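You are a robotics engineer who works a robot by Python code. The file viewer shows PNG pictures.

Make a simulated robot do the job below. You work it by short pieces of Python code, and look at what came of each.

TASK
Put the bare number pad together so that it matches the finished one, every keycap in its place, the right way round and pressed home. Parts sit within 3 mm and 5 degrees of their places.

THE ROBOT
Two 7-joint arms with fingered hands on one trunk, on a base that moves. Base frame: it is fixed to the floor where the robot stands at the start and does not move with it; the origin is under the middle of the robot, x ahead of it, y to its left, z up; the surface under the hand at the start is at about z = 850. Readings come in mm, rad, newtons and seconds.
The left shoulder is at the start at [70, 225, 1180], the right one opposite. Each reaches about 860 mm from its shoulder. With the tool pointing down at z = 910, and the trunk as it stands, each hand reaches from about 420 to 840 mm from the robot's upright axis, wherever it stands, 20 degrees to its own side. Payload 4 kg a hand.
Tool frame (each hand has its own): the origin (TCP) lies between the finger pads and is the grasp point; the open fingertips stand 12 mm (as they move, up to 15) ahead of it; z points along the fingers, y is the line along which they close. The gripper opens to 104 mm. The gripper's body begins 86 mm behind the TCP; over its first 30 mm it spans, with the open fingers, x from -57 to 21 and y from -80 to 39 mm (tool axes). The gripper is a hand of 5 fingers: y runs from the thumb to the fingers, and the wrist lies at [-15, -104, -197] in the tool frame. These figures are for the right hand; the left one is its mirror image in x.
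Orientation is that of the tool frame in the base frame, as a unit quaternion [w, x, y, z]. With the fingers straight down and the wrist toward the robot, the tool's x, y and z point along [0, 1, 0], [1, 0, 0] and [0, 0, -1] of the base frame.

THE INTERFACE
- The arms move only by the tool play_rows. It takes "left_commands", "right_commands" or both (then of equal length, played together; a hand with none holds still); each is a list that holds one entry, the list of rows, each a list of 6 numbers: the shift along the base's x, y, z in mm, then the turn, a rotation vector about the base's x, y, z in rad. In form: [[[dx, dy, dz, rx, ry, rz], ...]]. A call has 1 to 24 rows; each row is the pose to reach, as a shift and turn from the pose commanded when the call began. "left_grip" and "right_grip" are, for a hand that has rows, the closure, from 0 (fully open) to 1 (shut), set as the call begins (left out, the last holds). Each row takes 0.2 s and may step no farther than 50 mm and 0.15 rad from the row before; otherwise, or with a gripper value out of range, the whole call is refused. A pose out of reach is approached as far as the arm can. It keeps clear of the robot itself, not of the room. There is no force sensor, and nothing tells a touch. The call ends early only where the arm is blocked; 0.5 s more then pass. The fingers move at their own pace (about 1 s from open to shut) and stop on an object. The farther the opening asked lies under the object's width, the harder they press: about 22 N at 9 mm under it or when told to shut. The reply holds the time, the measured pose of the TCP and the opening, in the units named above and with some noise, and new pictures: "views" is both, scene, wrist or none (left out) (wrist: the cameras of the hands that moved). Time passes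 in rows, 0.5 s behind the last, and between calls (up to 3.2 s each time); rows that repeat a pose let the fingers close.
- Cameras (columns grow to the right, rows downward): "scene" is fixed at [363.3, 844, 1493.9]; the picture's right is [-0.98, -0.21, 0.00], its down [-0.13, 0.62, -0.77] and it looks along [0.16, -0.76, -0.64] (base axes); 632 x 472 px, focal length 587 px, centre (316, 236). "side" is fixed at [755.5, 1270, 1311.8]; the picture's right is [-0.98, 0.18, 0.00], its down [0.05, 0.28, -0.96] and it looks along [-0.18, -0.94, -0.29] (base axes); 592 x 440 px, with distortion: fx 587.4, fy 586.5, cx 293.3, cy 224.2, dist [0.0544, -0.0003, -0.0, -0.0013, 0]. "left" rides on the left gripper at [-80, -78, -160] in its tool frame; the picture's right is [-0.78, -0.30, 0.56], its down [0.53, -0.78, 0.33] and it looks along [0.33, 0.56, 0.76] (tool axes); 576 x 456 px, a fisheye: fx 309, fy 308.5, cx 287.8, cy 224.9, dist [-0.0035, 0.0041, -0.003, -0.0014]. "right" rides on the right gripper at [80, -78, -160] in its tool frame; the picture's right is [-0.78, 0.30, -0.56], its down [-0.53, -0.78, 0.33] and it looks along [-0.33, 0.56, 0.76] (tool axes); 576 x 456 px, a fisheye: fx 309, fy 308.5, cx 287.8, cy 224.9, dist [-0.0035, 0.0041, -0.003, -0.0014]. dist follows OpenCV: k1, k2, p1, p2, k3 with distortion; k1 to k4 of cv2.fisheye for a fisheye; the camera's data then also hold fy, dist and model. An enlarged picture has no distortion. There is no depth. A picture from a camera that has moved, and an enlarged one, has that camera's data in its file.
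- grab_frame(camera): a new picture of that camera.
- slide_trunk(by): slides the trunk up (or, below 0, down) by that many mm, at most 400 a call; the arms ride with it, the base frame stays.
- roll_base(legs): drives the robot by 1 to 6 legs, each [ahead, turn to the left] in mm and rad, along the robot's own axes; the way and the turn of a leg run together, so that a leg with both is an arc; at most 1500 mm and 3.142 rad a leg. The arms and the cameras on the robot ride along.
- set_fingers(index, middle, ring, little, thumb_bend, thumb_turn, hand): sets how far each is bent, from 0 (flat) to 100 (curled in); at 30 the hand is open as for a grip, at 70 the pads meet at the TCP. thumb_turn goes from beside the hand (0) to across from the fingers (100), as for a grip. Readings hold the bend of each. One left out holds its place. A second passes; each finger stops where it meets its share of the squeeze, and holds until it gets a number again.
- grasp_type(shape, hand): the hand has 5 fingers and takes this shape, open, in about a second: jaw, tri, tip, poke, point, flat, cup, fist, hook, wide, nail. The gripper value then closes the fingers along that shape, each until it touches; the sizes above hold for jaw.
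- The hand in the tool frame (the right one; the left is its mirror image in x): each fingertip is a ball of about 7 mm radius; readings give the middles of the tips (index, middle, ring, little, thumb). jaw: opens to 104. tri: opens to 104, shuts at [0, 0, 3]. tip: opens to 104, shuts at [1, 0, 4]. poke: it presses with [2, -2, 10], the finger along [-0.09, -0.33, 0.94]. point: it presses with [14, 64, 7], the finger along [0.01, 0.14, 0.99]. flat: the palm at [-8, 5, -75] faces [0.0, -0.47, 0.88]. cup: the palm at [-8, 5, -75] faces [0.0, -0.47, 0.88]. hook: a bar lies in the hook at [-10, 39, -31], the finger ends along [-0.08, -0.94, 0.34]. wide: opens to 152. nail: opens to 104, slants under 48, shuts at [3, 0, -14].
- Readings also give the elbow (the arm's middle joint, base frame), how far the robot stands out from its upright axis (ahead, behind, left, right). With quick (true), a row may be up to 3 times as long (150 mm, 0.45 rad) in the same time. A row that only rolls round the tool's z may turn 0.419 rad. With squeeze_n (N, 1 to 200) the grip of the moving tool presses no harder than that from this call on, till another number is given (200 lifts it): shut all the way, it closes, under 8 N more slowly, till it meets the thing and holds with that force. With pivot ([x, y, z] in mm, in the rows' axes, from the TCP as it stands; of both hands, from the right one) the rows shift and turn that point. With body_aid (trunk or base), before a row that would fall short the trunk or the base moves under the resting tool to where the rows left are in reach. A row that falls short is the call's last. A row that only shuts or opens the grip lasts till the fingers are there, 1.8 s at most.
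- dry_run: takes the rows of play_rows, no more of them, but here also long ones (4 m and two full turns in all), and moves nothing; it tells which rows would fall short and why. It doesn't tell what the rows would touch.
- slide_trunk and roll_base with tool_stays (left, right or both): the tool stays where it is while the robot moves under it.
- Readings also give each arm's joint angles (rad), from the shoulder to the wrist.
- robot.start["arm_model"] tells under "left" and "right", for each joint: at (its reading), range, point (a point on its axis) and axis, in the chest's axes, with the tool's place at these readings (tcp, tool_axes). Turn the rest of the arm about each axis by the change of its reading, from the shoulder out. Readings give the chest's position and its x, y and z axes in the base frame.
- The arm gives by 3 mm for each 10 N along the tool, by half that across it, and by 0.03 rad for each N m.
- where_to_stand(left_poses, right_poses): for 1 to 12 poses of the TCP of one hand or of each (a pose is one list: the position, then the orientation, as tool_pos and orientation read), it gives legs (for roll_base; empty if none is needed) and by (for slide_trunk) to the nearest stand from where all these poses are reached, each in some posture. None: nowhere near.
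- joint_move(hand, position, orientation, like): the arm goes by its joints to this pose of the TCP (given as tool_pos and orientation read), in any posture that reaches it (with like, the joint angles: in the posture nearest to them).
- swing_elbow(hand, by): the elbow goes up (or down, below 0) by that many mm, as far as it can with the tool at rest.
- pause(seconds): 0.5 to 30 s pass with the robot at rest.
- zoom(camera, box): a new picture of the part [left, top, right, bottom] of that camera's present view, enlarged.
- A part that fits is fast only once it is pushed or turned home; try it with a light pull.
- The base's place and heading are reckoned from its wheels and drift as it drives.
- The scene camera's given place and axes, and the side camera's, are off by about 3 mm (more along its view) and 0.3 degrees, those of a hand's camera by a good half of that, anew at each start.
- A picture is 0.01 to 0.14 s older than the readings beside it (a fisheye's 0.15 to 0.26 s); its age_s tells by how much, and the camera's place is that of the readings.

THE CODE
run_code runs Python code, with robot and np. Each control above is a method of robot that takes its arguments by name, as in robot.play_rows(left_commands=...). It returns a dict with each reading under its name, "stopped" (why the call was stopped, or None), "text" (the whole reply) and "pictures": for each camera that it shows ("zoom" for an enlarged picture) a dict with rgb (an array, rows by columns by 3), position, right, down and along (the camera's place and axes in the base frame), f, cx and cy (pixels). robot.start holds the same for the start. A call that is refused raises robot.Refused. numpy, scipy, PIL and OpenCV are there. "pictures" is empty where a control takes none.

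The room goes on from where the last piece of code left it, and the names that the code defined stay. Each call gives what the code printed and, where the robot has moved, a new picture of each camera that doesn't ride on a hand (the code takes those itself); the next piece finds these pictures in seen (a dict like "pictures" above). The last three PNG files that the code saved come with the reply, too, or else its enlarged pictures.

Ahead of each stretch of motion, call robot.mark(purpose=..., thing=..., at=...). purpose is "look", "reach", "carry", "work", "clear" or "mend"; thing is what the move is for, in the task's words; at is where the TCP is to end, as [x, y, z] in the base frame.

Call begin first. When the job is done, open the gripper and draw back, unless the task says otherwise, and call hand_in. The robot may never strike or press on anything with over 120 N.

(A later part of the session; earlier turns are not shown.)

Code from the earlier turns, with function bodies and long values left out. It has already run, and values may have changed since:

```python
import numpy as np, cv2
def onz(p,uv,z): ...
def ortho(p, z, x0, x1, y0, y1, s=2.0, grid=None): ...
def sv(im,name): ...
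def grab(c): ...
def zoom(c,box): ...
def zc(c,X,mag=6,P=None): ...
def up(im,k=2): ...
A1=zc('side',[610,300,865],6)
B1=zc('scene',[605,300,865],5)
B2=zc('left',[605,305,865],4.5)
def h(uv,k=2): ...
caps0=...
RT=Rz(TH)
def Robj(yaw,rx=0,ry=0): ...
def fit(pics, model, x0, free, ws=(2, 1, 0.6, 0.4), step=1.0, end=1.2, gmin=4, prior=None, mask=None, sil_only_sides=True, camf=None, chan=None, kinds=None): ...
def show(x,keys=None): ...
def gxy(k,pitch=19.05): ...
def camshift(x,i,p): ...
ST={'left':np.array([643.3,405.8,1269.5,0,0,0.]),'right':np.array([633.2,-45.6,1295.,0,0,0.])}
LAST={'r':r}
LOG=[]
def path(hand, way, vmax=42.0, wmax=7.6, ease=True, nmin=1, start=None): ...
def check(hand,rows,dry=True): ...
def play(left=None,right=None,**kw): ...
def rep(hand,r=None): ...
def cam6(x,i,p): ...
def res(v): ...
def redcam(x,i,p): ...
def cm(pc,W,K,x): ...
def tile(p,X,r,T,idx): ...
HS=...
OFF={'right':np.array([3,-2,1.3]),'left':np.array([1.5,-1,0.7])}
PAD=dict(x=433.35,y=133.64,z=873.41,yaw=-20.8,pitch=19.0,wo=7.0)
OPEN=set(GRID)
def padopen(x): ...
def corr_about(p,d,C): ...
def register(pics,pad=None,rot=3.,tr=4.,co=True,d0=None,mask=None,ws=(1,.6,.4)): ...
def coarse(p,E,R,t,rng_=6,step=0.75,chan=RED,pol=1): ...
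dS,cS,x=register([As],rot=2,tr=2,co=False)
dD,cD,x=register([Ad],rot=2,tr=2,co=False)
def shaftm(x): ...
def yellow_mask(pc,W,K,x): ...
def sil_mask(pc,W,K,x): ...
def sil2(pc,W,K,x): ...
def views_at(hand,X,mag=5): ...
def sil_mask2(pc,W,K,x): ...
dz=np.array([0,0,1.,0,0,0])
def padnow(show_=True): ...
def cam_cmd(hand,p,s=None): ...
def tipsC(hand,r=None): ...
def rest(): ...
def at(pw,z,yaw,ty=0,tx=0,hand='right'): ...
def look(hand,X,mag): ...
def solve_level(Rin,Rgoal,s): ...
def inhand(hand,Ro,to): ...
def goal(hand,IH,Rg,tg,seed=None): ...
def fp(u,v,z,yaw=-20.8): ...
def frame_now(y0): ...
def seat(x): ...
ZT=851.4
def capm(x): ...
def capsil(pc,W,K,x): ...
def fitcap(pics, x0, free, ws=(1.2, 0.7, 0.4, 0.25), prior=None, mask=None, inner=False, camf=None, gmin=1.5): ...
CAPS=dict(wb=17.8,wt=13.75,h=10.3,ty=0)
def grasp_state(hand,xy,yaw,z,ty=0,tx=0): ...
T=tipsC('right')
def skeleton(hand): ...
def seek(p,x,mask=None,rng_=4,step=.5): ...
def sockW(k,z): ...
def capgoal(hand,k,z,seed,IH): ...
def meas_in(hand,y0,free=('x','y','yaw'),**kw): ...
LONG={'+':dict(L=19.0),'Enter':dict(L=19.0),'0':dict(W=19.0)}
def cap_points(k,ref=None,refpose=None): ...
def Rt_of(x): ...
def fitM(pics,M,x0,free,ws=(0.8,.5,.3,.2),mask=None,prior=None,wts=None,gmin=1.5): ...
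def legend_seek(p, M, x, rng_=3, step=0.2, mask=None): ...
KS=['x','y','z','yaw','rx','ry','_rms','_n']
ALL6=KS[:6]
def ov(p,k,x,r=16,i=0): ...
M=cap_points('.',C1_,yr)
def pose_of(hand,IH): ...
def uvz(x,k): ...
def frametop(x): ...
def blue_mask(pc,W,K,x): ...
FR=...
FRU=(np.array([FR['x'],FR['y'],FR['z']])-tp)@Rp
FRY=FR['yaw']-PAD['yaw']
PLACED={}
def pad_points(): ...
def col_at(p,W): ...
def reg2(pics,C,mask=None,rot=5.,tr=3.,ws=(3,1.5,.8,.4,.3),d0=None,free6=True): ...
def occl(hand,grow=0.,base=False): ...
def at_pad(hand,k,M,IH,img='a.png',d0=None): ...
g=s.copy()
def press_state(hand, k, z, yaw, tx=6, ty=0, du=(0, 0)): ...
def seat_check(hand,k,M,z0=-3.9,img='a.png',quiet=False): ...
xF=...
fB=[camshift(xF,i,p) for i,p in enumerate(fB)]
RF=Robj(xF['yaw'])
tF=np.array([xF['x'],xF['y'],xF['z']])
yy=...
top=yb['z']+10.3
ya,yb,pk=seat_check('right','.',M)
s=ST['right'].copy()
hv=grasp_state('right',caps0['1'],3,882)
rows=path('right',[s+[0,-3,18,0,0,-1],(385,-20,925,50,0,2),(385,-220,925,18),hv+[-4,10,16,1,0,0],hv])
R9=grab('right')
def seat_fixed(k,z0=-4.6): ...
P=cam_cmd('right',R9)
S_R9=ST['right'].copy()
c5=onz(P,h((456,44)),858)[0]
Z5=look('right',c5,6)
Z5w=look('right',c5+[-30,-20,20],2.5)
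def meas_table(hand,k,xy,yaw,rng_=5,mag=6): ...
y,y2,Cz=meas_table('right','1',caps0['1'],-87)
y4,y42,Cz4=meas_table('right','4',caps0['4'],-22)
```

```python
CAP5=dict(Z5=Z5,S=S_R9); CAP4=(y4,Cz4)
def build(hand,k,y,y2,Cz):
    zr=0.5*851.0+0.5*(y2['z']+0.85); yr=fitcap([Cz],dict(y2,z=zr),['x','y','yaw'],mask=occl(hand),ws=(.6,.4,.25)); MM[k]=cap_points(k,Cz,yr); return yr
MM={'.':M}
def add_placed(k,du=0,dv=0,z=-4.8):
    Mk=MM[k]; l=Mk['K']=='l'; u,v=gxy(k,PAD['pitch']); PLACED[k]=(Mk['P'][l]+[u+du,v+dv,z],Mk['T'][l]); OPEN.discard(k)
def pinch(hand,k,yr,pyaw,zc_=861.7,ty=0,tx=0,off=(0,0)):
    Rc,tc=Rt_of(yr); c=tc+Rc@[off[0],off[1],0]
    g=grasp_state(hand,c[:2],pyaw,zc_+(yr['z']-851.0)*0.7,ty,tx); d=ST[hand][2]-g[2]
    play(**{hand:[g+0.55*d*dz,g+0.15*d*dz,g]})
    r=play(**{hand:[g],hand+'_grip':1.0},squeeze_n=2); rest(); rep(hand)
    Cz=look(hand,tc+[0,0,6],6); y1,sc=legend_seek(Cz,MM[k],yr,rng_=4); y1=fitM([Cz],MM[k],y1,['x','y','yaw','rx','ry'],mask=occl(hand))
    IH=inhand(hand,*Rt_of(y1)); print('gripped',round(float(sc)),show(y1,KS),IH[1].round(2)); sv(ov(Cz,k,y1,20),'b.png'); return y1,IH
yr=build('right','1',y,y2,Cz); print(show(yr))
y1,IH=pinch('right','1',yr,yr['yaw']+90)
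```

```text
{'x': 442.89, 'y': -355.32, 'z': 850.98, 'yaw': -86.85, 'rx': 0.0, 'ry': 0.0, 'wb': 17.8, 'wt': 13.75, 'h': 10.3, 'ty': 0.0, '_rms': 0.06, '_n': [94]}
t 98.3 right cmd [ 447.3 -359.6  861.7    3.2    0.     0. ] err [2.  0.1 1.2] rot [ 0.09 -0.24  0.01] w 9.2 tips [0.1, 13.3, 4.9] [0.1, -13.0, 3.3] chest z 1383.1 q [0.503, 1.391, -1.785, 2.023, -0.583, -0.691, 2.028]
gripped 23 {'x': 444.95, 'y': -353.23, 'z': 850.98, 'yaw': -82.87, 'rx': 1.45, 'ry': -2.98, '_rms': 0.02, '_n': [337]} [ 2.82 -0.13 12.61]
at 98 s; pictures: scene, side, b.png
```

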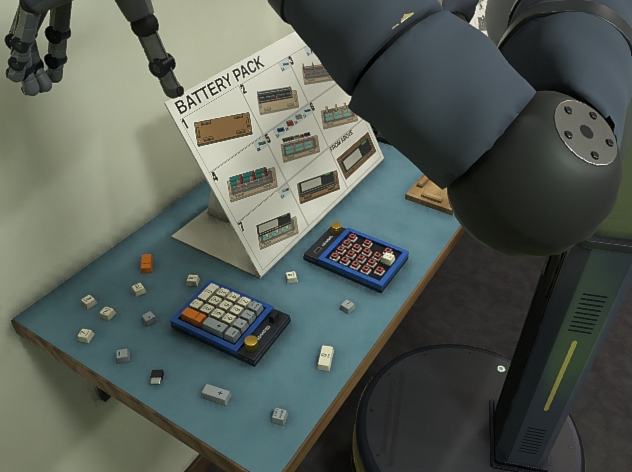

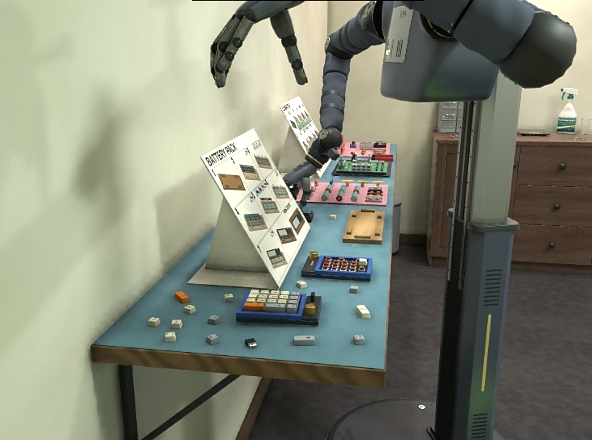

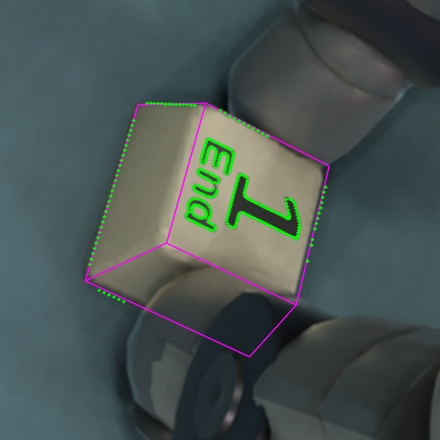

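```python
def lift_check(hand,k,IH,up_=9):
    s=ST[hand].copy(); play(**{hand:[s+0.35*up_*dz,s+up_*dz]}); rest(); rep(hand)
    y0=pose_of(hand,IH); Cz=look(hand,[y0['x'],y0['y'],y0['z']+6],6); y1,sc=legend_seek(Cz,MM[k],y0,rng_=3); y1=fitM([Cz],MM[k],y1,ALL6,mask=occl(hand))
    IH=inhand(hand,*Rt_of(y1)); print('lifted',round(float(sc)),show(y1,KS),IH[1].round(2)); sv(ov(Cz,k,y1,20),'b.png'); return y1,IH
robot.mark(purpose='carry',thing='keycap 1',at=[float(v) for v in sockW('1',885)+OFF['right']])
y1,IH=lift_check('right','1',IH)
```

```text
t 99.6 right cmd [ 447.3 -359.6  870.7    3.2    0.     0. ] err [-1.3 -0.3  0. ] rot [0.16 0.17 0.09] w 9.1 tips [0.6, 12.8, 5.0] [0.1, -13.0, 3.3] chest z 1383.1 q [0.51, 1.414, -1.78, 2.051, -0.557, -0.688, 2.0]
lifted 39 {'x': 445.41, 'y': -352.9, 'z': 859.23, 'yaw': -81.56, 'rx': -1.61, 'ry': -2.03, '_rms': 0.03, '_n': [337]} [ 3.13  0.35 13.35]
at 100 s; pictures: scene, side, b.png
```

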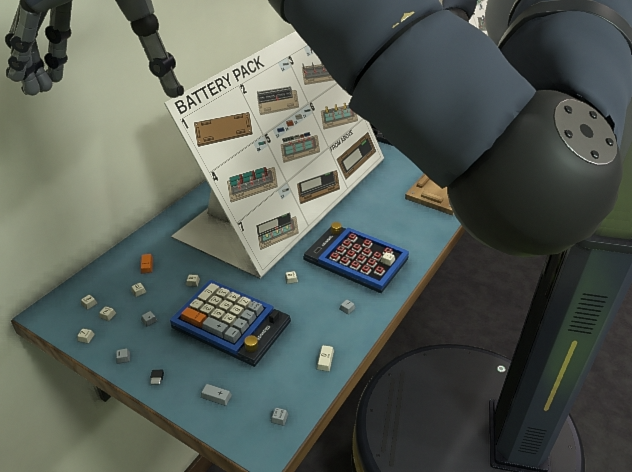

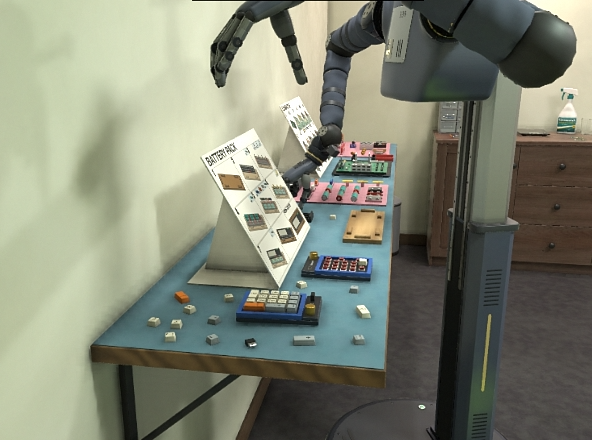

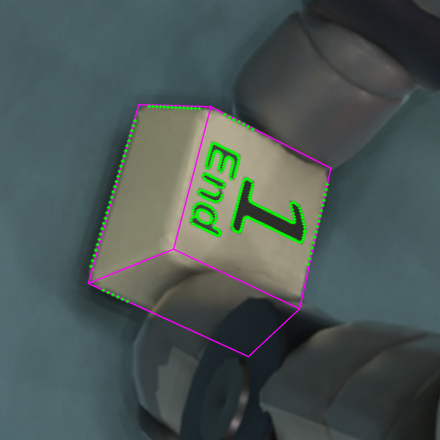

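```python
add_placed('.',0.1,0.0)
BIAS={'right':np.array([1.3,0.1,0.]),'left':np.zeros(3)}   # where the arm really stands at the pad, less its command
def carry(hand,k,IH,via,pyaw,zrel,vmax=30):
    hv=capgoal(hand,k,PAD['z']+zrel,[pyaw,0,0],IH); hv[:3]-=BIAS[hand]
    rows=path(hand,via+[hv+[0,0,15,0,0,0]],vmax=vmax); rows=np.vstack([rows[:-1],[hv+12*dz,hv+5*dz,hv]])
    c=check(hand,rows); print(c,hv.round(1))
    if 'every row' not in c: raise RuntimeError(c)
    play(**{hand:rows}); rest(); rep(hand); return at_pad(hand,k,MM[k],IH,d0=np.r_[BIAS[hand],0,0,0])
s=ST['right'].copy()
ya,yb,pk=carry('right','1',IH,[s+[-3,6,24,1,0,0],(400,-230,902,18),(405,-20,903,48)],69,3.0)
```

```text
rows 23 sign 25 wall 125 wrist 291..437 | every row is in reach [428.6 161.3 887.9  63.9  -1.4  -2.2]
t 105.0 right cmd [428.6 161.3 887.9  63.9  -1.4  -2.2] err [-0.3  0.4  0.7] rot [0.15 0.   0.1 ] w 0.3 tips [2.0, 4.8, 4.1] [0.0, -7.2, 2.5] chest z 1381.4 q [0.752, 0.101, -1.869, 1.761, 0.134, -0.986, 0.934]
reg [ 1.93  0.78  0.13  8.27 -5.54 -3.39] {'s': 345, 'f': 541, 'l': 150} 0.064
hand  5 {'yaw': -22.24, 'rx': 7.8, 'ry': -4.6, '_rms': 0.04, '_n': [127]} [ 9.04 -5.03  9.03]
three {'_rms': 0.05, '_n': [137, 43, 25]} [ 8.85 -4.73  8.54]
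at 105 s; pictures: scene, side, a.png
```

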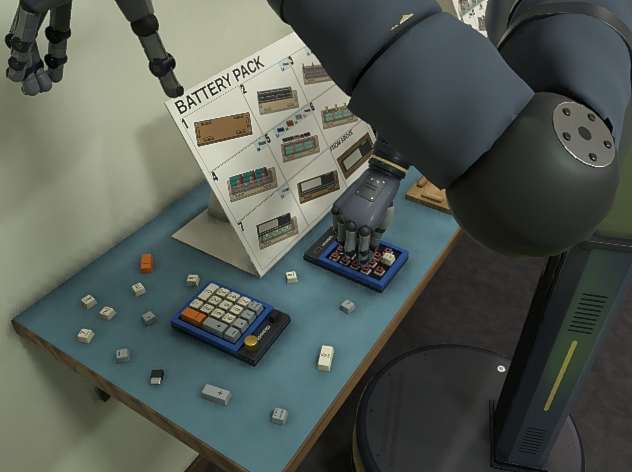

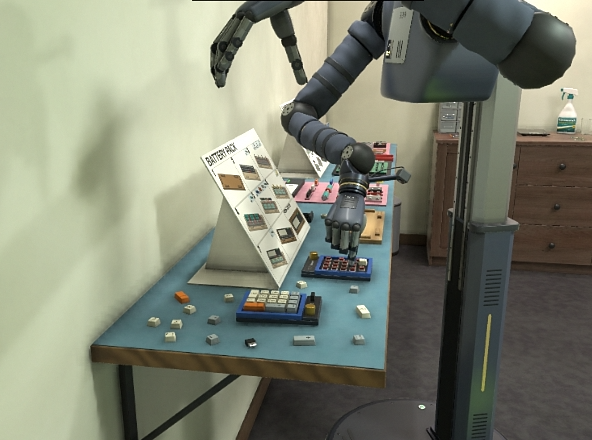

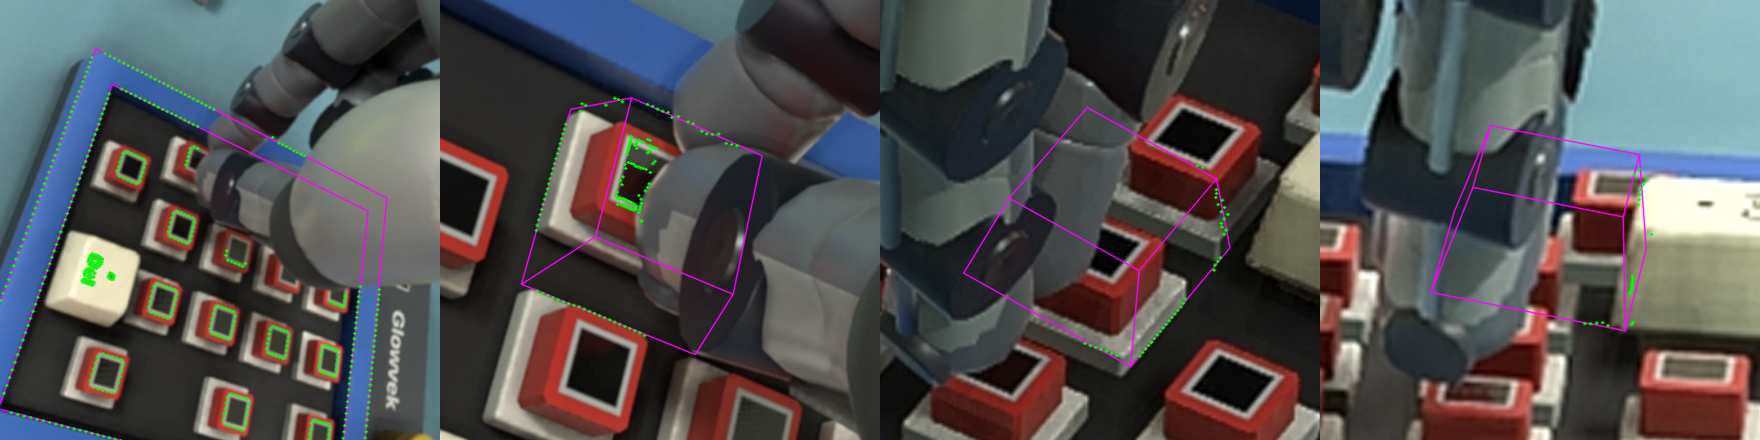

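```python
R10=grab('right'); sv(up(R10['rgb']),'a.png')
sv(up(zoom('side',[285,190,385,265])['rgb']),'b.png'); sv(up(zoom('scene',[340,140,470,240])['rgb']),'c.png')
print(LOG[-1][0]-LOG[-2][0])
```

```text
5.400000000000006
at 105 s; pictures: a.png, b.png, c.png
```

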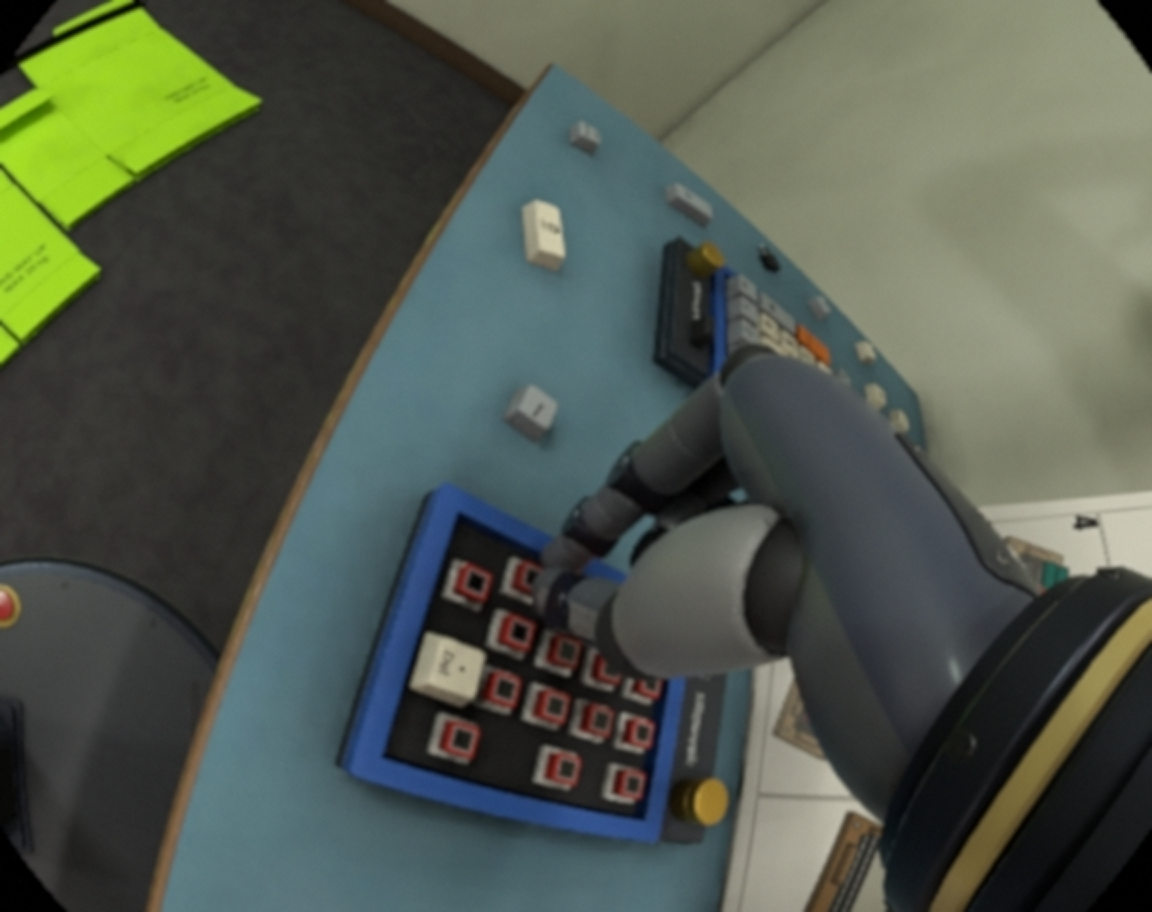

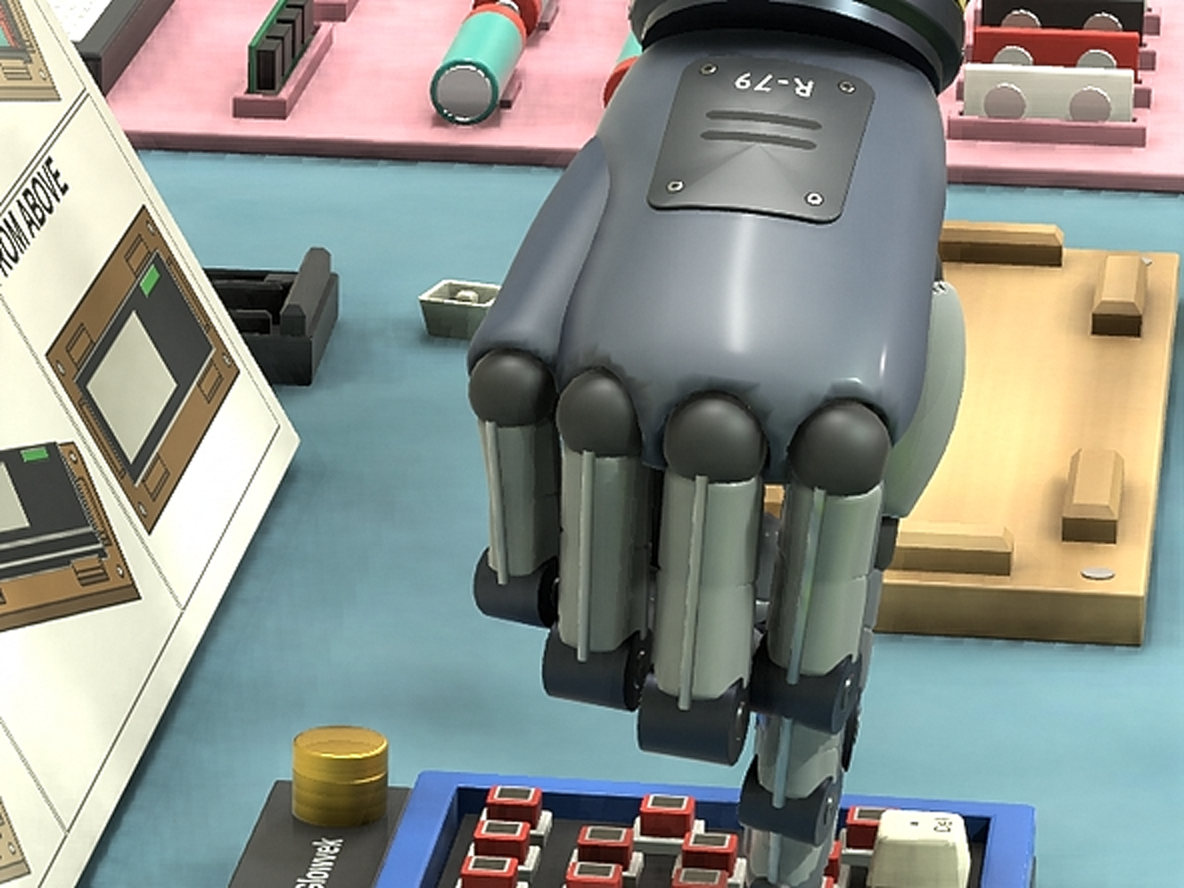

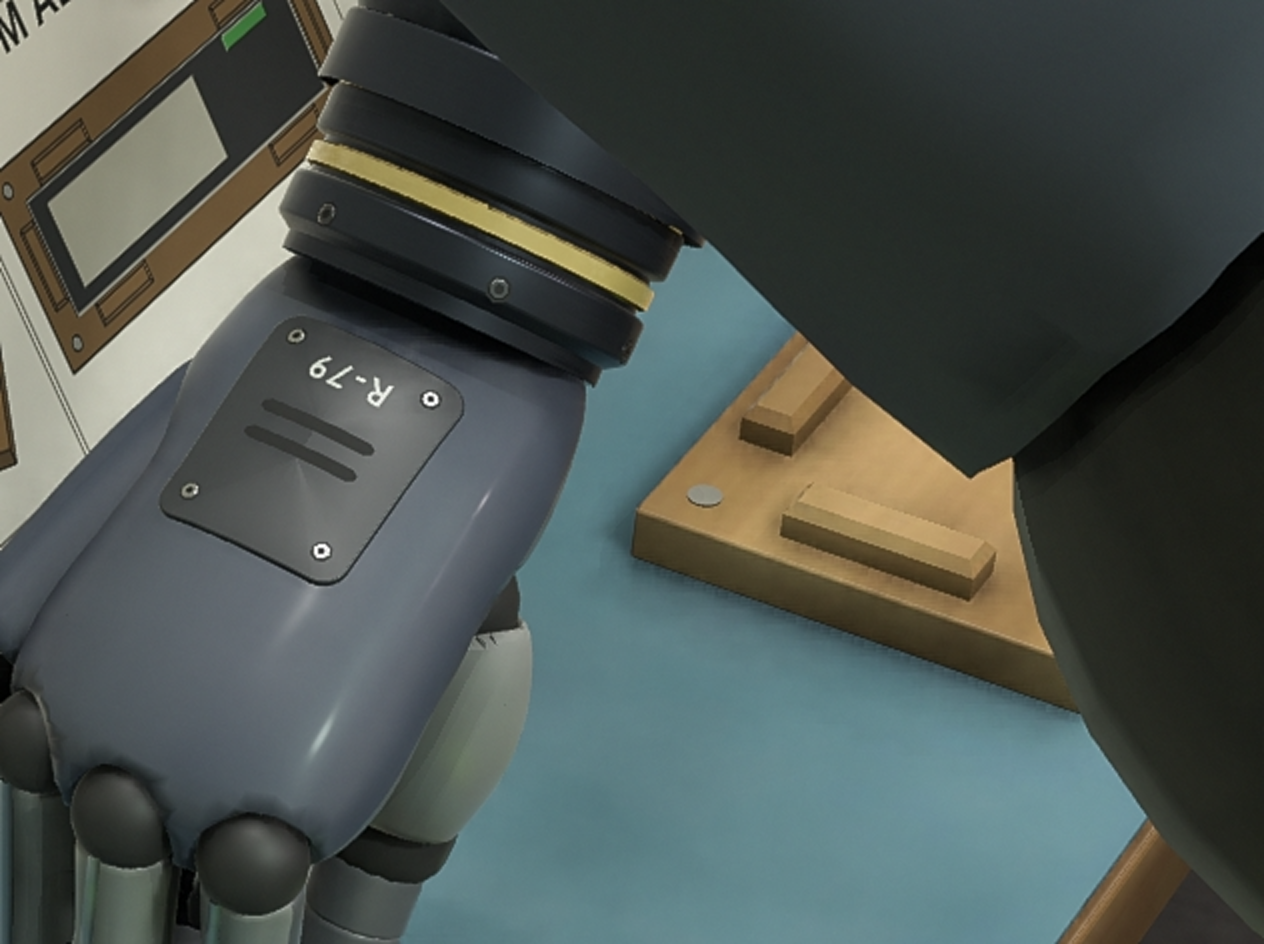

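```python
Dz=cD(zoom('side',[285,190,385,265])); print(onz(Dz,h((466,295)),861.6))
y4=CAP4[0]; s=ST['right'].copy(); hv=grasp_state('right',(y4['x'],y4['y']),y4['yaw']+90,878,0,-4)
robot.mark(purpose='reach',thing='keycap 4',at=[float(hv[0]),float(hv[1]),861.])
rows=path('right',[s+[-1,-6,14,0,0,0],(405,-20,915,68,0,-3),hv+[6,30,20,0,0,0],hv]); print(check('right',rows))
r=play(right=rows,right_grip=0.70,squeeze_n=200); rest(); rep('right')
R11=grab('right'); sv(up(R11['rgb']),'a.png')
y,y2,Cz=meas_table('right','4',(y4['x'],y4['y']),y4['yaw'])
sv(np.hstack([ov(Cz,'4',y),tile(cD(zc('side',[380,-290,858],6)),[380,-290,858],45,T,())[0]]),'b.png')
```

```text
[[ 377.05934108 -279.54850679  861.6       ]]
rows 13 sign 48 wall 226 wrist 304..421 | every row is in reach
t 108.7 right cmd [ 360.7 -277.2  878.    69.8    0.    -4. ] err [0.7 0.1 0.4] rot [-0.08 -0.21  0.09] w 30.8 tips [0.0, 21.9, 3.8] [0.4, -24.0, 3.0] chest z 1382.3 q [0.134, 1.443, -1.403, 2.044, -0.318, 0.066, 0.759]
4 {'x': 354.4, 'y': -274.57, 'yaw': -19.84, '_rms': 0.1, '_n': [89]} free z 849.87 0.045
at 109 s; pictures: scene, side, a.png, b.png
```

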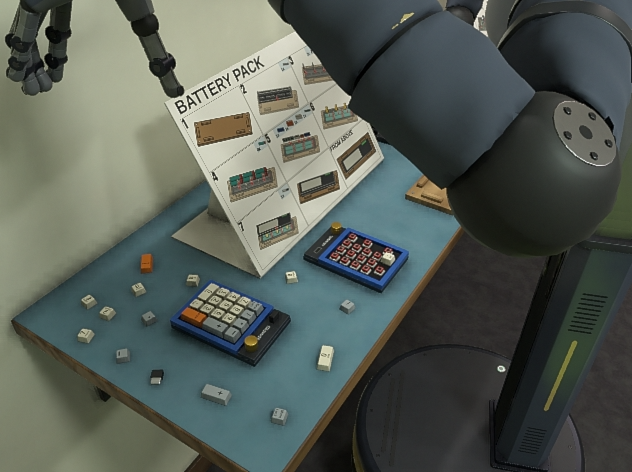

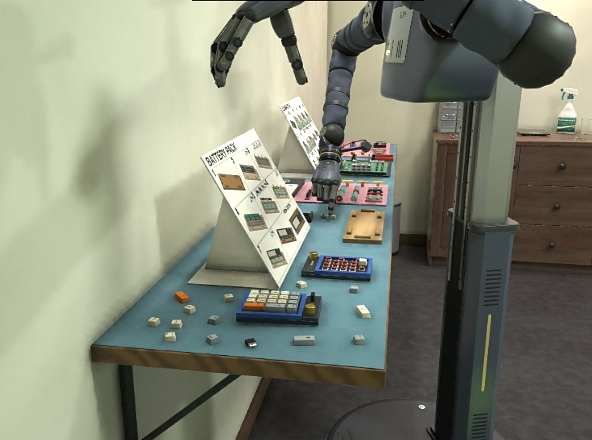

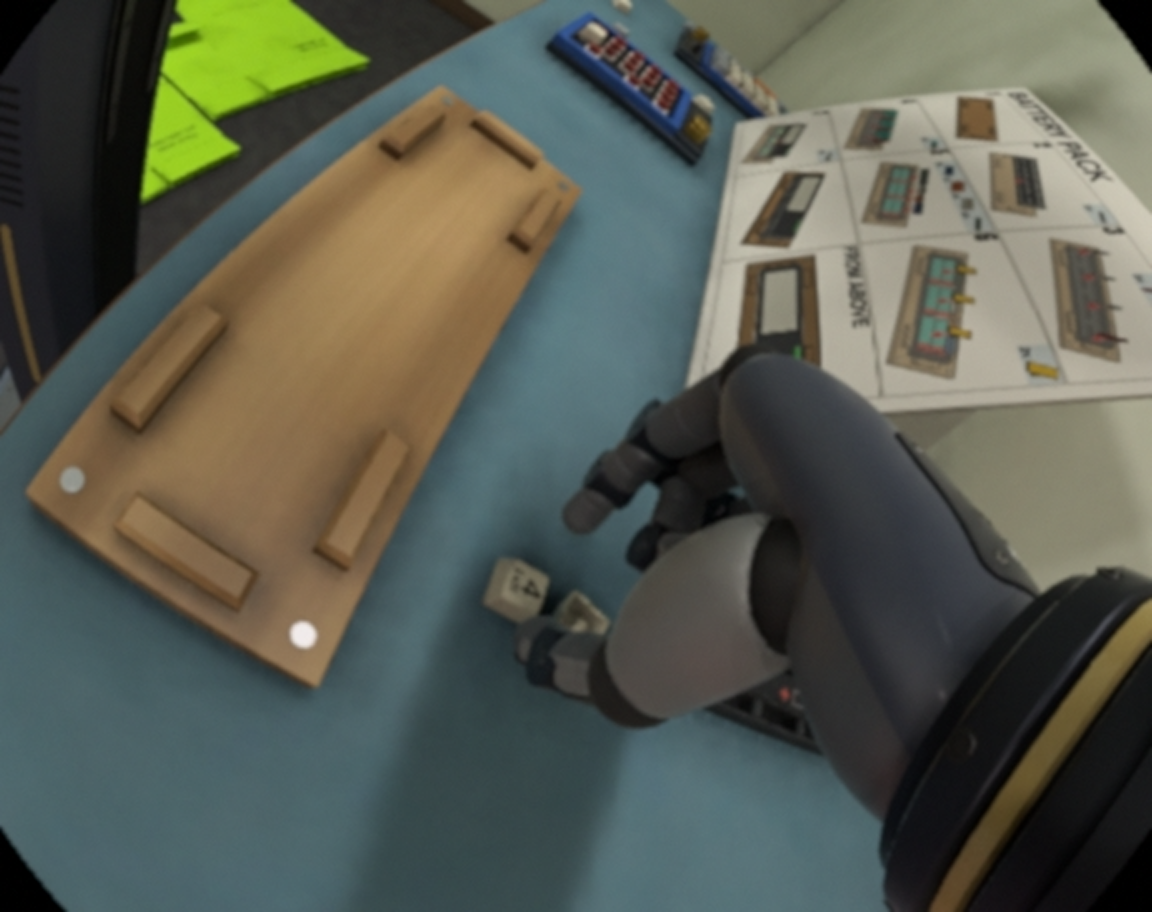

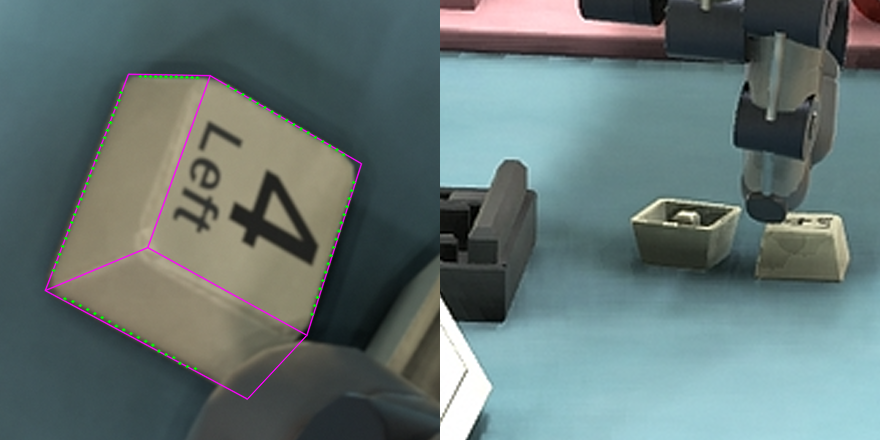

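```python
n=np.linalg.norm
S0=grab('scene'); D0=grab('side'); sv(up(S0['rgb'],2),'a.png'); sv(up(D0['rgb'],2),'b.png')
Cr=look('right',[365,-275,857],3); sv(up(Cr['rgb'],2),'c.png')
```

```text
at 109 s; pictures: a.png, b.png, c.png
```

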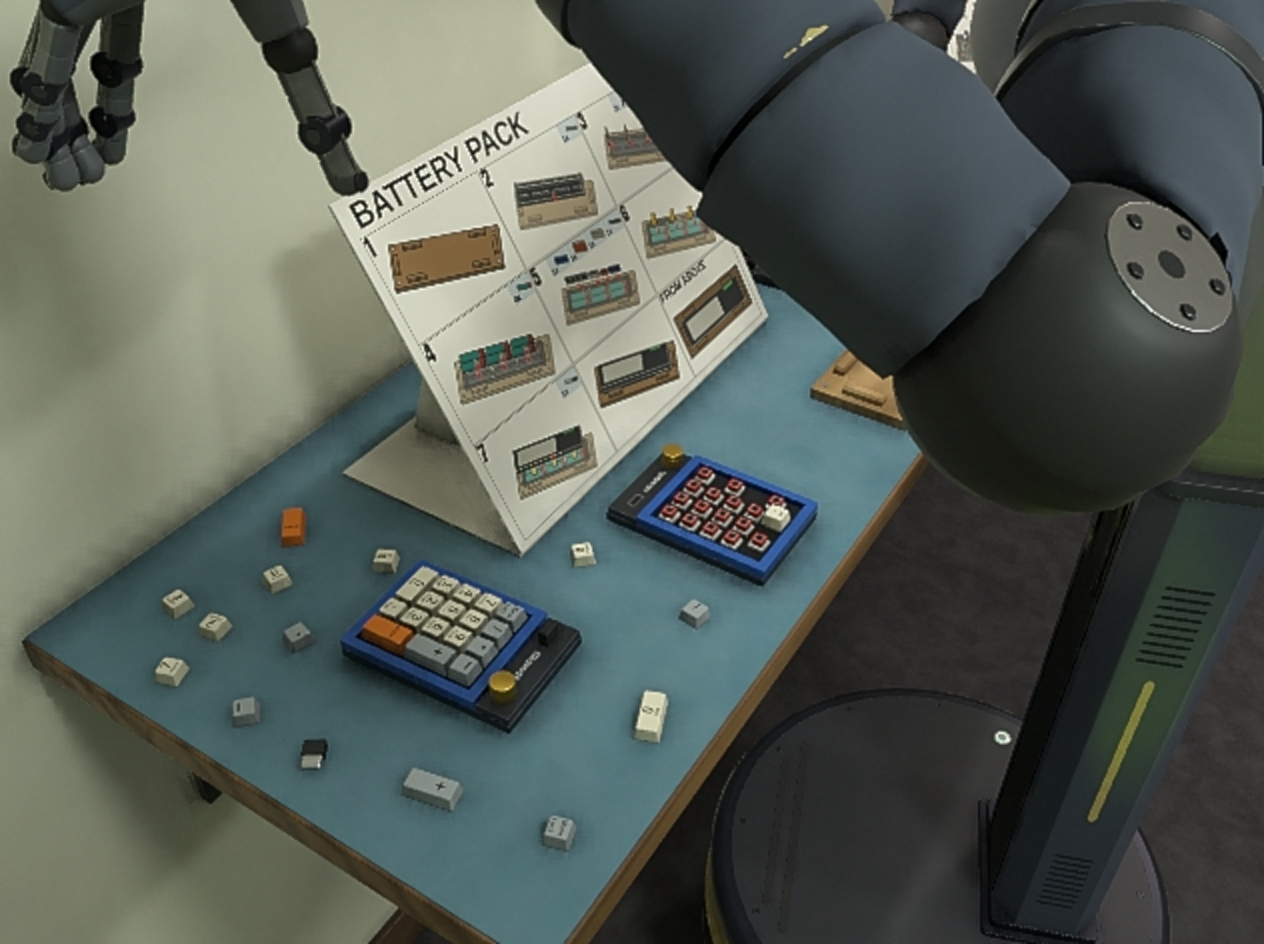

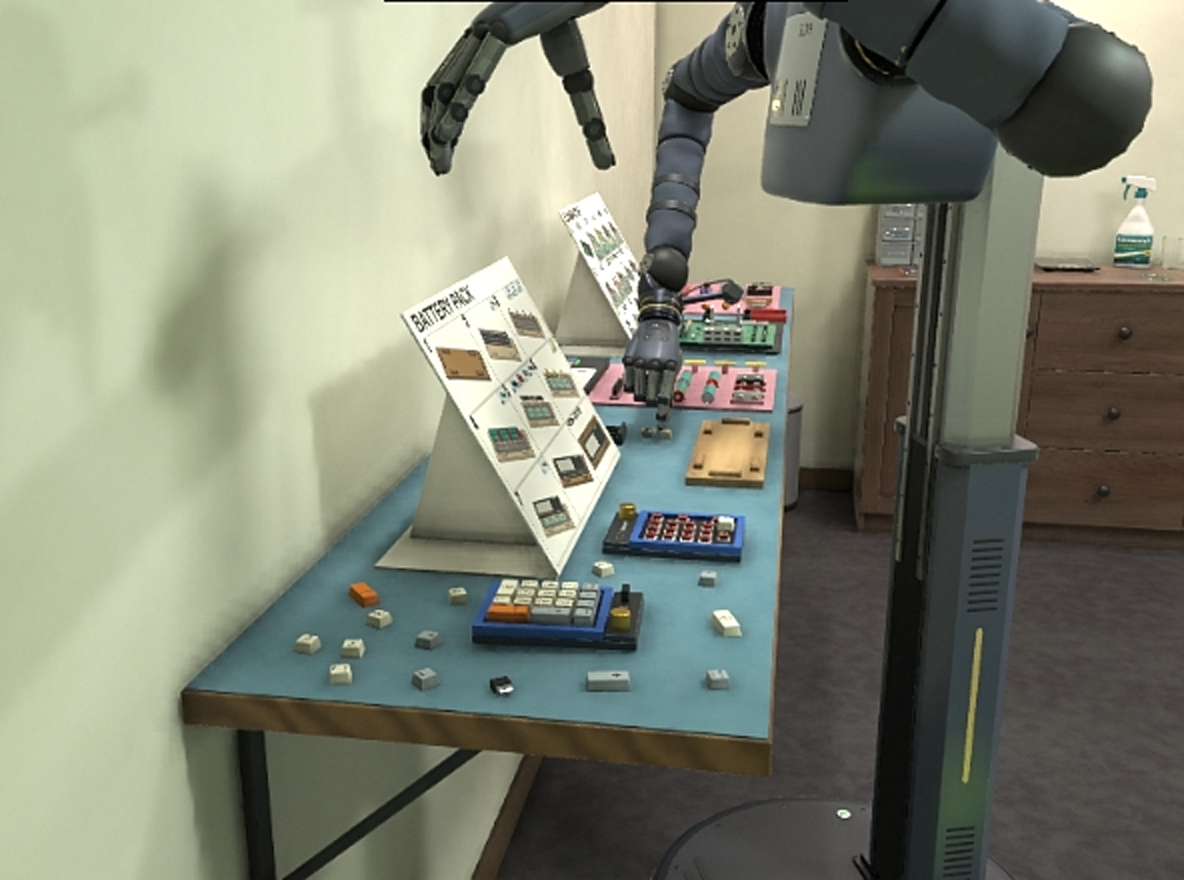

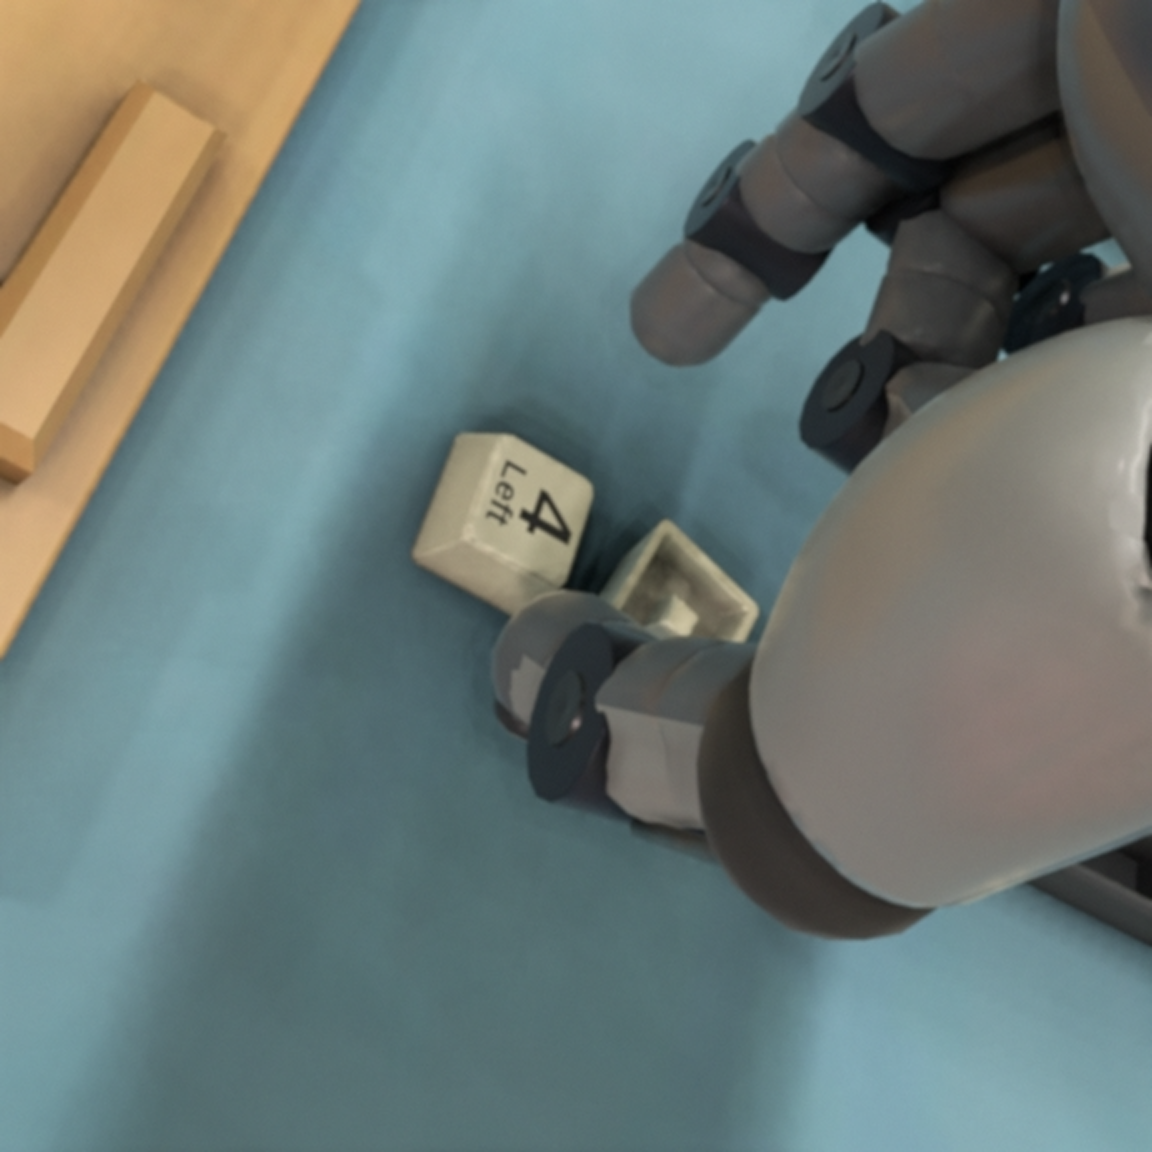

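```python
r=LAST['r']; print(r['right_fingertips'], r['right_grip_width']); print(tipsC('right').round(1))
yr=build('right','4',y,y2,Cz); print(show(yr))
print([ (l[0], l[1].get('right',[None])[0].round(1).tolist()) for l in LOG[-14:]])
print(HS)
print(FR,FRU,FRY)
```

```text
0.15360418],
       [ 0.98813246,  0.15360418],
       [ 0.98813246,  0.15360418],
       [ 0.98813246,  0.15360418],
       [ 0.98813246,  0.15360418],
       [ 0.98813246,  0.15360418],
       [ 0.98813246,  0.15360418],
       [ 0.98813246,  0.15360418],
       [ 0.98813246,  0.15360418],
       [ 0.98813246,  0.15360418],
       [ 0.98813246,  0.15360418],
       [ 0.98813246,  0.15360418],
       [ 0.98813246,  0.15360418],
       [ 0.98813246,  0.15360418],
       [ 0.98813246,  0.15360418],
       [ 0.98813246,  0.15360418],
       [ 0.98813246,  0.15360418],
       [ 0.98813246,  0.15360418],
       [ 0.98813246,  0.15360418],
       [ 0.98813246,  0.15360418],
       [ 0.98813246,  0.15360418],
       [ 0.98813246,  0.15360418],
       [ 0.98813246,  0.15360418],
       [ 0.98813246,  0.15360418],
       [ 0.98813246,  0.15360418],
       [ 0.05719373, -0.9983631 ],
       [ 0.05719373, -0.9983631 ],
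       [ 0.05719373, -0.9983631 ],
       [ 0.05719373, -0.9983631 ],
       [ 0.05719373, -0.9983631 ],
       [ 0.05719373, -0.9983631 ],
       [ 0.05719373, -0.9983631 ],
       [ 0.05719373, -0.9983631 ],
       [ 0.05719373, -0.9983631 ],
       [ 0.05719373, -0.9983631 ],
       [ 0.05719373, -0.9983631 ],
       [ 0.05719373, -0.9983631 ],
       [ 0.05719373, -0.9983631 ],
       [ 0.05719373, -0.9983631 ],
       [ 0.05719373, -0.9983631 ],
       [ 0.05719373, -0.9983631 ],
       [ 0.05719373, -0.9983631 ],
       [ 0.05719373, -0.9983631 ],
       [ 0.05719373, -0.9983631 ],
       [ 0.05719373, -0.9983631 ],
       [ 0.05719373, -0.9983631 ],
       [ 0.05719373, -0.9983631 ],
       [ 0.05719373, -0.9983631 ],
       [ 0.05719373, -0.9983631 ],
       [ 0.05719373, -0.9983631 ],
       [ 0.05719373, -0.9983631 ],
       [ 0.05719373, -0.9983631 ],
       [ 0.05719373, -0.9983631 ],
       [ 0.05719373, -0.9983631 ],
       [ 0.05719373, -0.9983631 ],
       [ 0.05719373, -0.9983631 ],
       [ 0.05719373, -0.9983631 ],
       [ 0.05719373, -0.9983631 ],
       [ 0.05719373, -0.9983631 ],
       [ 0.05719373, -0.9983631 ],
       [ 0.05719373, -0.9983631 ],
       [ 0.05719373, -0.9983631 ],
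       [ 0.05719373, -0.9983631 ],
       [ 0.05719373, -0.9983631 ],
       [ 0.05719373, -0.9983631 ],
       [ 0.05719373, -0.9983631 ],
       [ 0.05719373, -0.9983631 ],
       [ 0.05719373, -0.9983631 ],
       [ 0.05719373, -0.9983631 ],
       [ 0.05719373, -0.9983631 ],
       [ 0.05719373, -0.9983631 ],
       [ 0.05719373, -0.9983631 ]]), array([0.36840095, 0.36799075, 0.36758056, 0.36717037, 0.36676017, 0.36634998, 0.36593978, 0.36552959, 0.36511939, 0.3647092 , 0.364299  , 0.36388881, 0.36347862,
       0.36306842, 0.36265823, 0.36224803, 0.36183784, 0.36142764, 0.36101745, 0.36060725, 0.36019706, 0.35978687, 0.35937667, 0.35896648, 0.35855628, 0.35814609,
       0.35773589, 0.3573257 , 0.3569155 , 0.35650531, 0.35609512, 0.35568492, 0.35527473, 0.35486453, 0.35445434, 0.35404414, 0.35363395, 0.35322376, 0.35281356,
       0.35240337, 0.35199317, 0.35158298, 0.35117278, 0.35076259, 0.35035239, 0.3499422 , 0.34953201, 0.34912181, 0.34871162, 0.34830142, 0.34789123, 0.34748103,
       0.34707084, 0.34666064, 0.34625045, 0.34584026, 0.34543006, 0.34501987, 0.34460967, 0.34333548, 0.34326309, 0.3431907 , 0.34311831, 0.34304592, 0.34297353,
       0.34290114, 0.34282875, 0.34275636, 0.34268397, 0.34261158, 0.34253919, 0.3424668 , 0.34239441, 0.34232202, 0.34224963, 0.34217724, 0.34210485, 0.34203245,
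       0.34196006, 0.34188767, 0.34181528, 0.34174289, 0.3416705 , 0.34159811, 0.34152572, 0.34145333, 0.34138094, 0.34130855, 0.34123616, 0.34116377, 0.34109138,
       0.34101899, 0.3409466 , 0.34087421, 0.34080182, 0.34072943, 0.34065704, 0.34058464, 0.34051225, 0.34043986, 0.34036747, 0.34029508, 0.34022269, 0.3401503 ,
       0.34007791, 0.34000552, 0.33993313, 0.33986074, 0.33978835, 0.33971596, 0.33964357, 0.33957118, 0.33949879, 0.3394264 , 0.33935401, 0.33928162, 0.33920923,
       0.33913683, 0.33906444, 0.33899205, 0.33891966, 0.33884727, 0.33877488, 0.33870249, 0.3386301 , 0.33855771, 0.33848532, 0.33841293, 0.33834054, 0.33826815,
       0.33819576, 0.33648479, 0.33689173, 0.33729867, 0.33770561, 0.33811254, 0.33851948, 0.33892642, 0.33933336, 0.33974029, 0.34014723, 0.34177498, 0.34340273,
       0.34543742, 0.34909986, 0.3495068 , 0.2942355 , 0.35113455, 0.35154149, 0.3527623 , 0.35316924, 0.35357618, 0.34496255, 0.35332258, 0.34978294, 0.35244729,
       0.35642474, 0.35683168, 0.35723862, 0.35764555, 0.35805249, 0.35845943, 0.35886637, 0.3592733 , 0.35968024, 0.36008718, 0.36415911, 0.36423162, 0.36430413,
       0.36437664, 0.36444915, 0.36452166, 0.36459417, 0.3655368 , 0.36560931, 0.36568182, 0.36575433, 0.36582685, 0.36589936, 0.36597187, 0.36604438, 0.36611689,
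       0.3661894 , 0.36626191, 0.36633442, 0.36640693, 0.36647944, 0.36655195, 0.36662446, 0.36669697, 0.36676948, 0.36684199, 0.3669145 , 0.36698701, 0.36705952,
       0.36713203, 0.36720454, 0.36727705, 0.36734956, 0.36742207, 0.36749458, 0.36756709, 0.3676396 , 0.36771211, 0.36778462, 0.36785713, 0.36792965, 0.36800216,
       0.36807467, 0.36814718, 0.36821969, 0.3682922 , 0.36836471, 0.36843722, 0.36850973, 0.36858224, 0.36865475, 0.36872726, 0.36879977, 0.36887228, 0.36894479,
       0.3690173 , 0.36908981, 0.36916232, 0.36923483, 0.36930734, 0.36588148, 0.36547009, 0.3650587 , 0.36464731, 0.36423592, 0.36382453, 0.36341314, 0.36300174,
       0.36259035, 0.36217896, 0.36176757, 0.36135618, 0.36094479, 0.3605334 , 0.36012201, 0.35971061, 0.35929922, 0.35888783, 0.35847644, 0.35806505, 0.35765366,
       0.35724227, 0.35683088, 0.35641949, 0.35600809, 0.3555967 , 0.35518531, 0.35477392, 0.35436253, 0.35395114, 0.35353975, 0.35312836, 0.35271697, 0.35230557,
       0.35189418, 0.35148279, 0.3510714 , 0.35066001, 0.35024862, 0.34983723, 0.34942584, 0.34901444, 0.34860305, 0.34819166, 0.34778027, 0.34736888, 0.34695749,
       0.3465461 , 0.34613471, 0.34503468, 0.34496273, 0.34489077, 0.34481881, 0.34474685, 0.3446749 , 0.34460294, 0.34453098, 0.34445902, 0.34438707, 0.34431511,
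       0.34424315, 0.34417119, 0.34409924, 0.34402728, 0.34395532, 0.34388336, 0.34381141, 0.34373945, 0.34366749, 0.34359553, 0.34352358, 0.34345162, 0.34337966,
       0.3433077 , 0.34323575, 0.34316379, 0.34309183, 0.34301987, 0.34294792, 0.34287596, 0.342804  , 0.34273204, 0.34266009, 0.34258813, 0.34251617, 0.34244421,
       0.34237226, 0.3423003 , 0.34222834, 0.34215638, 0.34208443, 0.34201247, 0.34194051, 0.34186855, 0.3417966 , 0.34172464, 0.34165268, 0.34158072, 0.34150877,
       0.34143681, 0.34136485, 0.34129289, 0.34122094, 0.34114898, 0.34107702, 0.34100506, 0.34093311, 0.34086115, 0.34078919, 0.34071723, 0.34064528, 0.33911726,
       0.33952584, 0.33993441, 0.34034298, 0.34075156, 0.34116013, 0.3415687 , 0.34197728, 0.34238585, 0.34279442, 0.343203  , 0.34361157, 0.34402014, 0.34442872,
       0.34483729, 0.34524586, 0.34565444, 0.34606301, 0.34647158, 0.34688016, 0.34728873, 0.3476973 , 0.34810588, 0.34851445, 0.34892302, 0.3493316 , 0.34974017,
       0.35014874, 0.35055732, 0.35096589, 0.35137446, 0.35178304, 0.35219161, 0.35260018, 0.35300876, 0.35341733, 0.3538259 , 0.35423448, 0.35464305, 0.35505162,
       0.3554602 , 0.35586877, 0.35627734, 0.35668592, 0.35709449, 0.35750306, 0.35791164, 0.35832021, 0.35872878, 0.36247905, 0.3625511 , 0.36355991, 0.36363197,
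       0.36370402, 0.36377608, 0.36384814, 0.3639202 , 0.36399225, 0.36406431, 0.36413637, 0.36420842, 0.36428048, 0.36435254, 0.3644246 , 0.36449665, 0.36456871,
       0.36464077, 0.36471283, 0.36478488, 0.36485694, 0.364929  , 0.36500106, 0.36507311, 0.36514517, 0.36528929, 0.36536134, 0.3654334 , 0.36550546, 0.36557752,
       0.36564957, 0.36572163, 0.36579369, 0.36586575, 0.3659378 , 0.36600986, 0.36608192, 0.36615397, 0.36622603, 0.36629809, 0.36637015, 0.36651426, 0.36658632,
       0.36665838, 0.36673043, 0.36680249, 0.36687455]))]} [  0.36560993   0.3765084  -11.99355268] 0.02877508434708531
at 109 s; pictures: none, as the robot has not moved
```

```python
FR={k:v for k,v in FR.items() if not k.startswith('_')}
r=LAST['r']; print(r['right_fingertips'], r['right_grip_width']); print(tipsC('right').round(1))
print(show(yr,KS)); print(show(FR))
print(HS)
print(r['text'])
```

```text
[[0.0, 21.9, 3.8], [-8.7, -2.9, -47.2], [-25.2, -7.0, -56.1], [-35.6, -7.9, -61.8], [0.4, -24.0, 3.0]] 30.8
[[ 366.2 -252.8  877.6]
 [ 364.6 -282.4  926.8]
 [ 378.5 -292.5  935.4]
 [ 387.8 -297.3  941. ]
 [ 350.  -295.7  875.2]]
{'x': 354.7, 'y': -274.39, 'z': 850.86, 'yaw': -19.9, 'rx': 0.0, 'ry': 0.0, '_rms': 0.06, '_n': [89]}
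{'x': 433.57, 'y': 133.16, 'z': 861.42, 'yaw': -20.77, 'w': 95.7, 'l': 115.59, 'wi': 80.49, 'li': 99.6, 'h': 8.4}
[[   0.   20.    3.    7.]
 [   3.   35.  -18.    9.]
 [   5.   42.  -45.   10.]
 [  10.   15.  -88.   13.]
 [ -15.   42.  -45.   10.]
 [ -28.   35.  -42.   10.]
 [ -47.   30.  -55.   10.]
 [ -45.   15.  -88.   13.]
 [ -15.  -10. -105.   40.]
 [ -15.  -45. -130.   42.]
 [ -15.  -70. -155.   45.]
 [ -15. -104. -197.   48.]
 [   0.  -20.    3.    7.]
 [   0.  -35.  -40.   10.]
 [   0.  -40.  -90.   20.]
 [  80.  -78. -160.   24.]
 [  50.  -78. -160.   20.]]
t: 108.7
left_tool_pos: [641.9, 406.4, 1269.8]
left_orientation: [0.0, 0.707, 0.708, 0.0]
left_grip_width: 103.5
left_shape: jaw
left_bend: [30.0, 30.0, 30.0, 30.0, 30.0, 97.0]
left_fingertips: [[-6.5, 57.8, 2.7], [11.3, 58.6, 4.1], [27.2, 60.3, -0.7], [43.4, 56.5, -19.0], [0.6, -59.1, 1.6]]
left_joint angles: [0.475, 1.276, -0.005, 2.051, 1.23, -1.548, 0.459]
left_elbow: [300.1, 538.7, 1304.5]
right_tool_pos: [361.4, -277.1, 878.4]
right_orientation: [0.008, 0.174, 0.984, 0.034]
right_grip_width: 30.8
right_shape: tip
right_bend: [58.0, 93.0, 95.0, 96.0, 58.0, 100.0]
right_fingertips: [[0.0, 21.9, 3.8], [-8.7, -2.9, -47.2], [-25.2, -7.0, -56.1], [-35.6, -7.9, -61.8], [0.4, -24.0, 3.0]]
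right_joint angles: [0.134, 1.443, -1.403, 2.044, -0.318, 0.066, 0.759]
right_elbow: [252.4, -547.9, 1320.6]
trunk travel left (down, up): [-877.0, 63.0]
robot x, y, heading: [170.0, 2.1, -0.0]
stands out: [549.0, 270.0, 616.0, 618.0]
chest position: [169.8, -1.0, 1382.3]
chest axes: [[1.0, 0.0011, 0.0], [-0.0011, 1.0, 0.0001], [0.0, -0.0001, 1.0]]
at 109 s; pictures: none, as the robot has not moved
```

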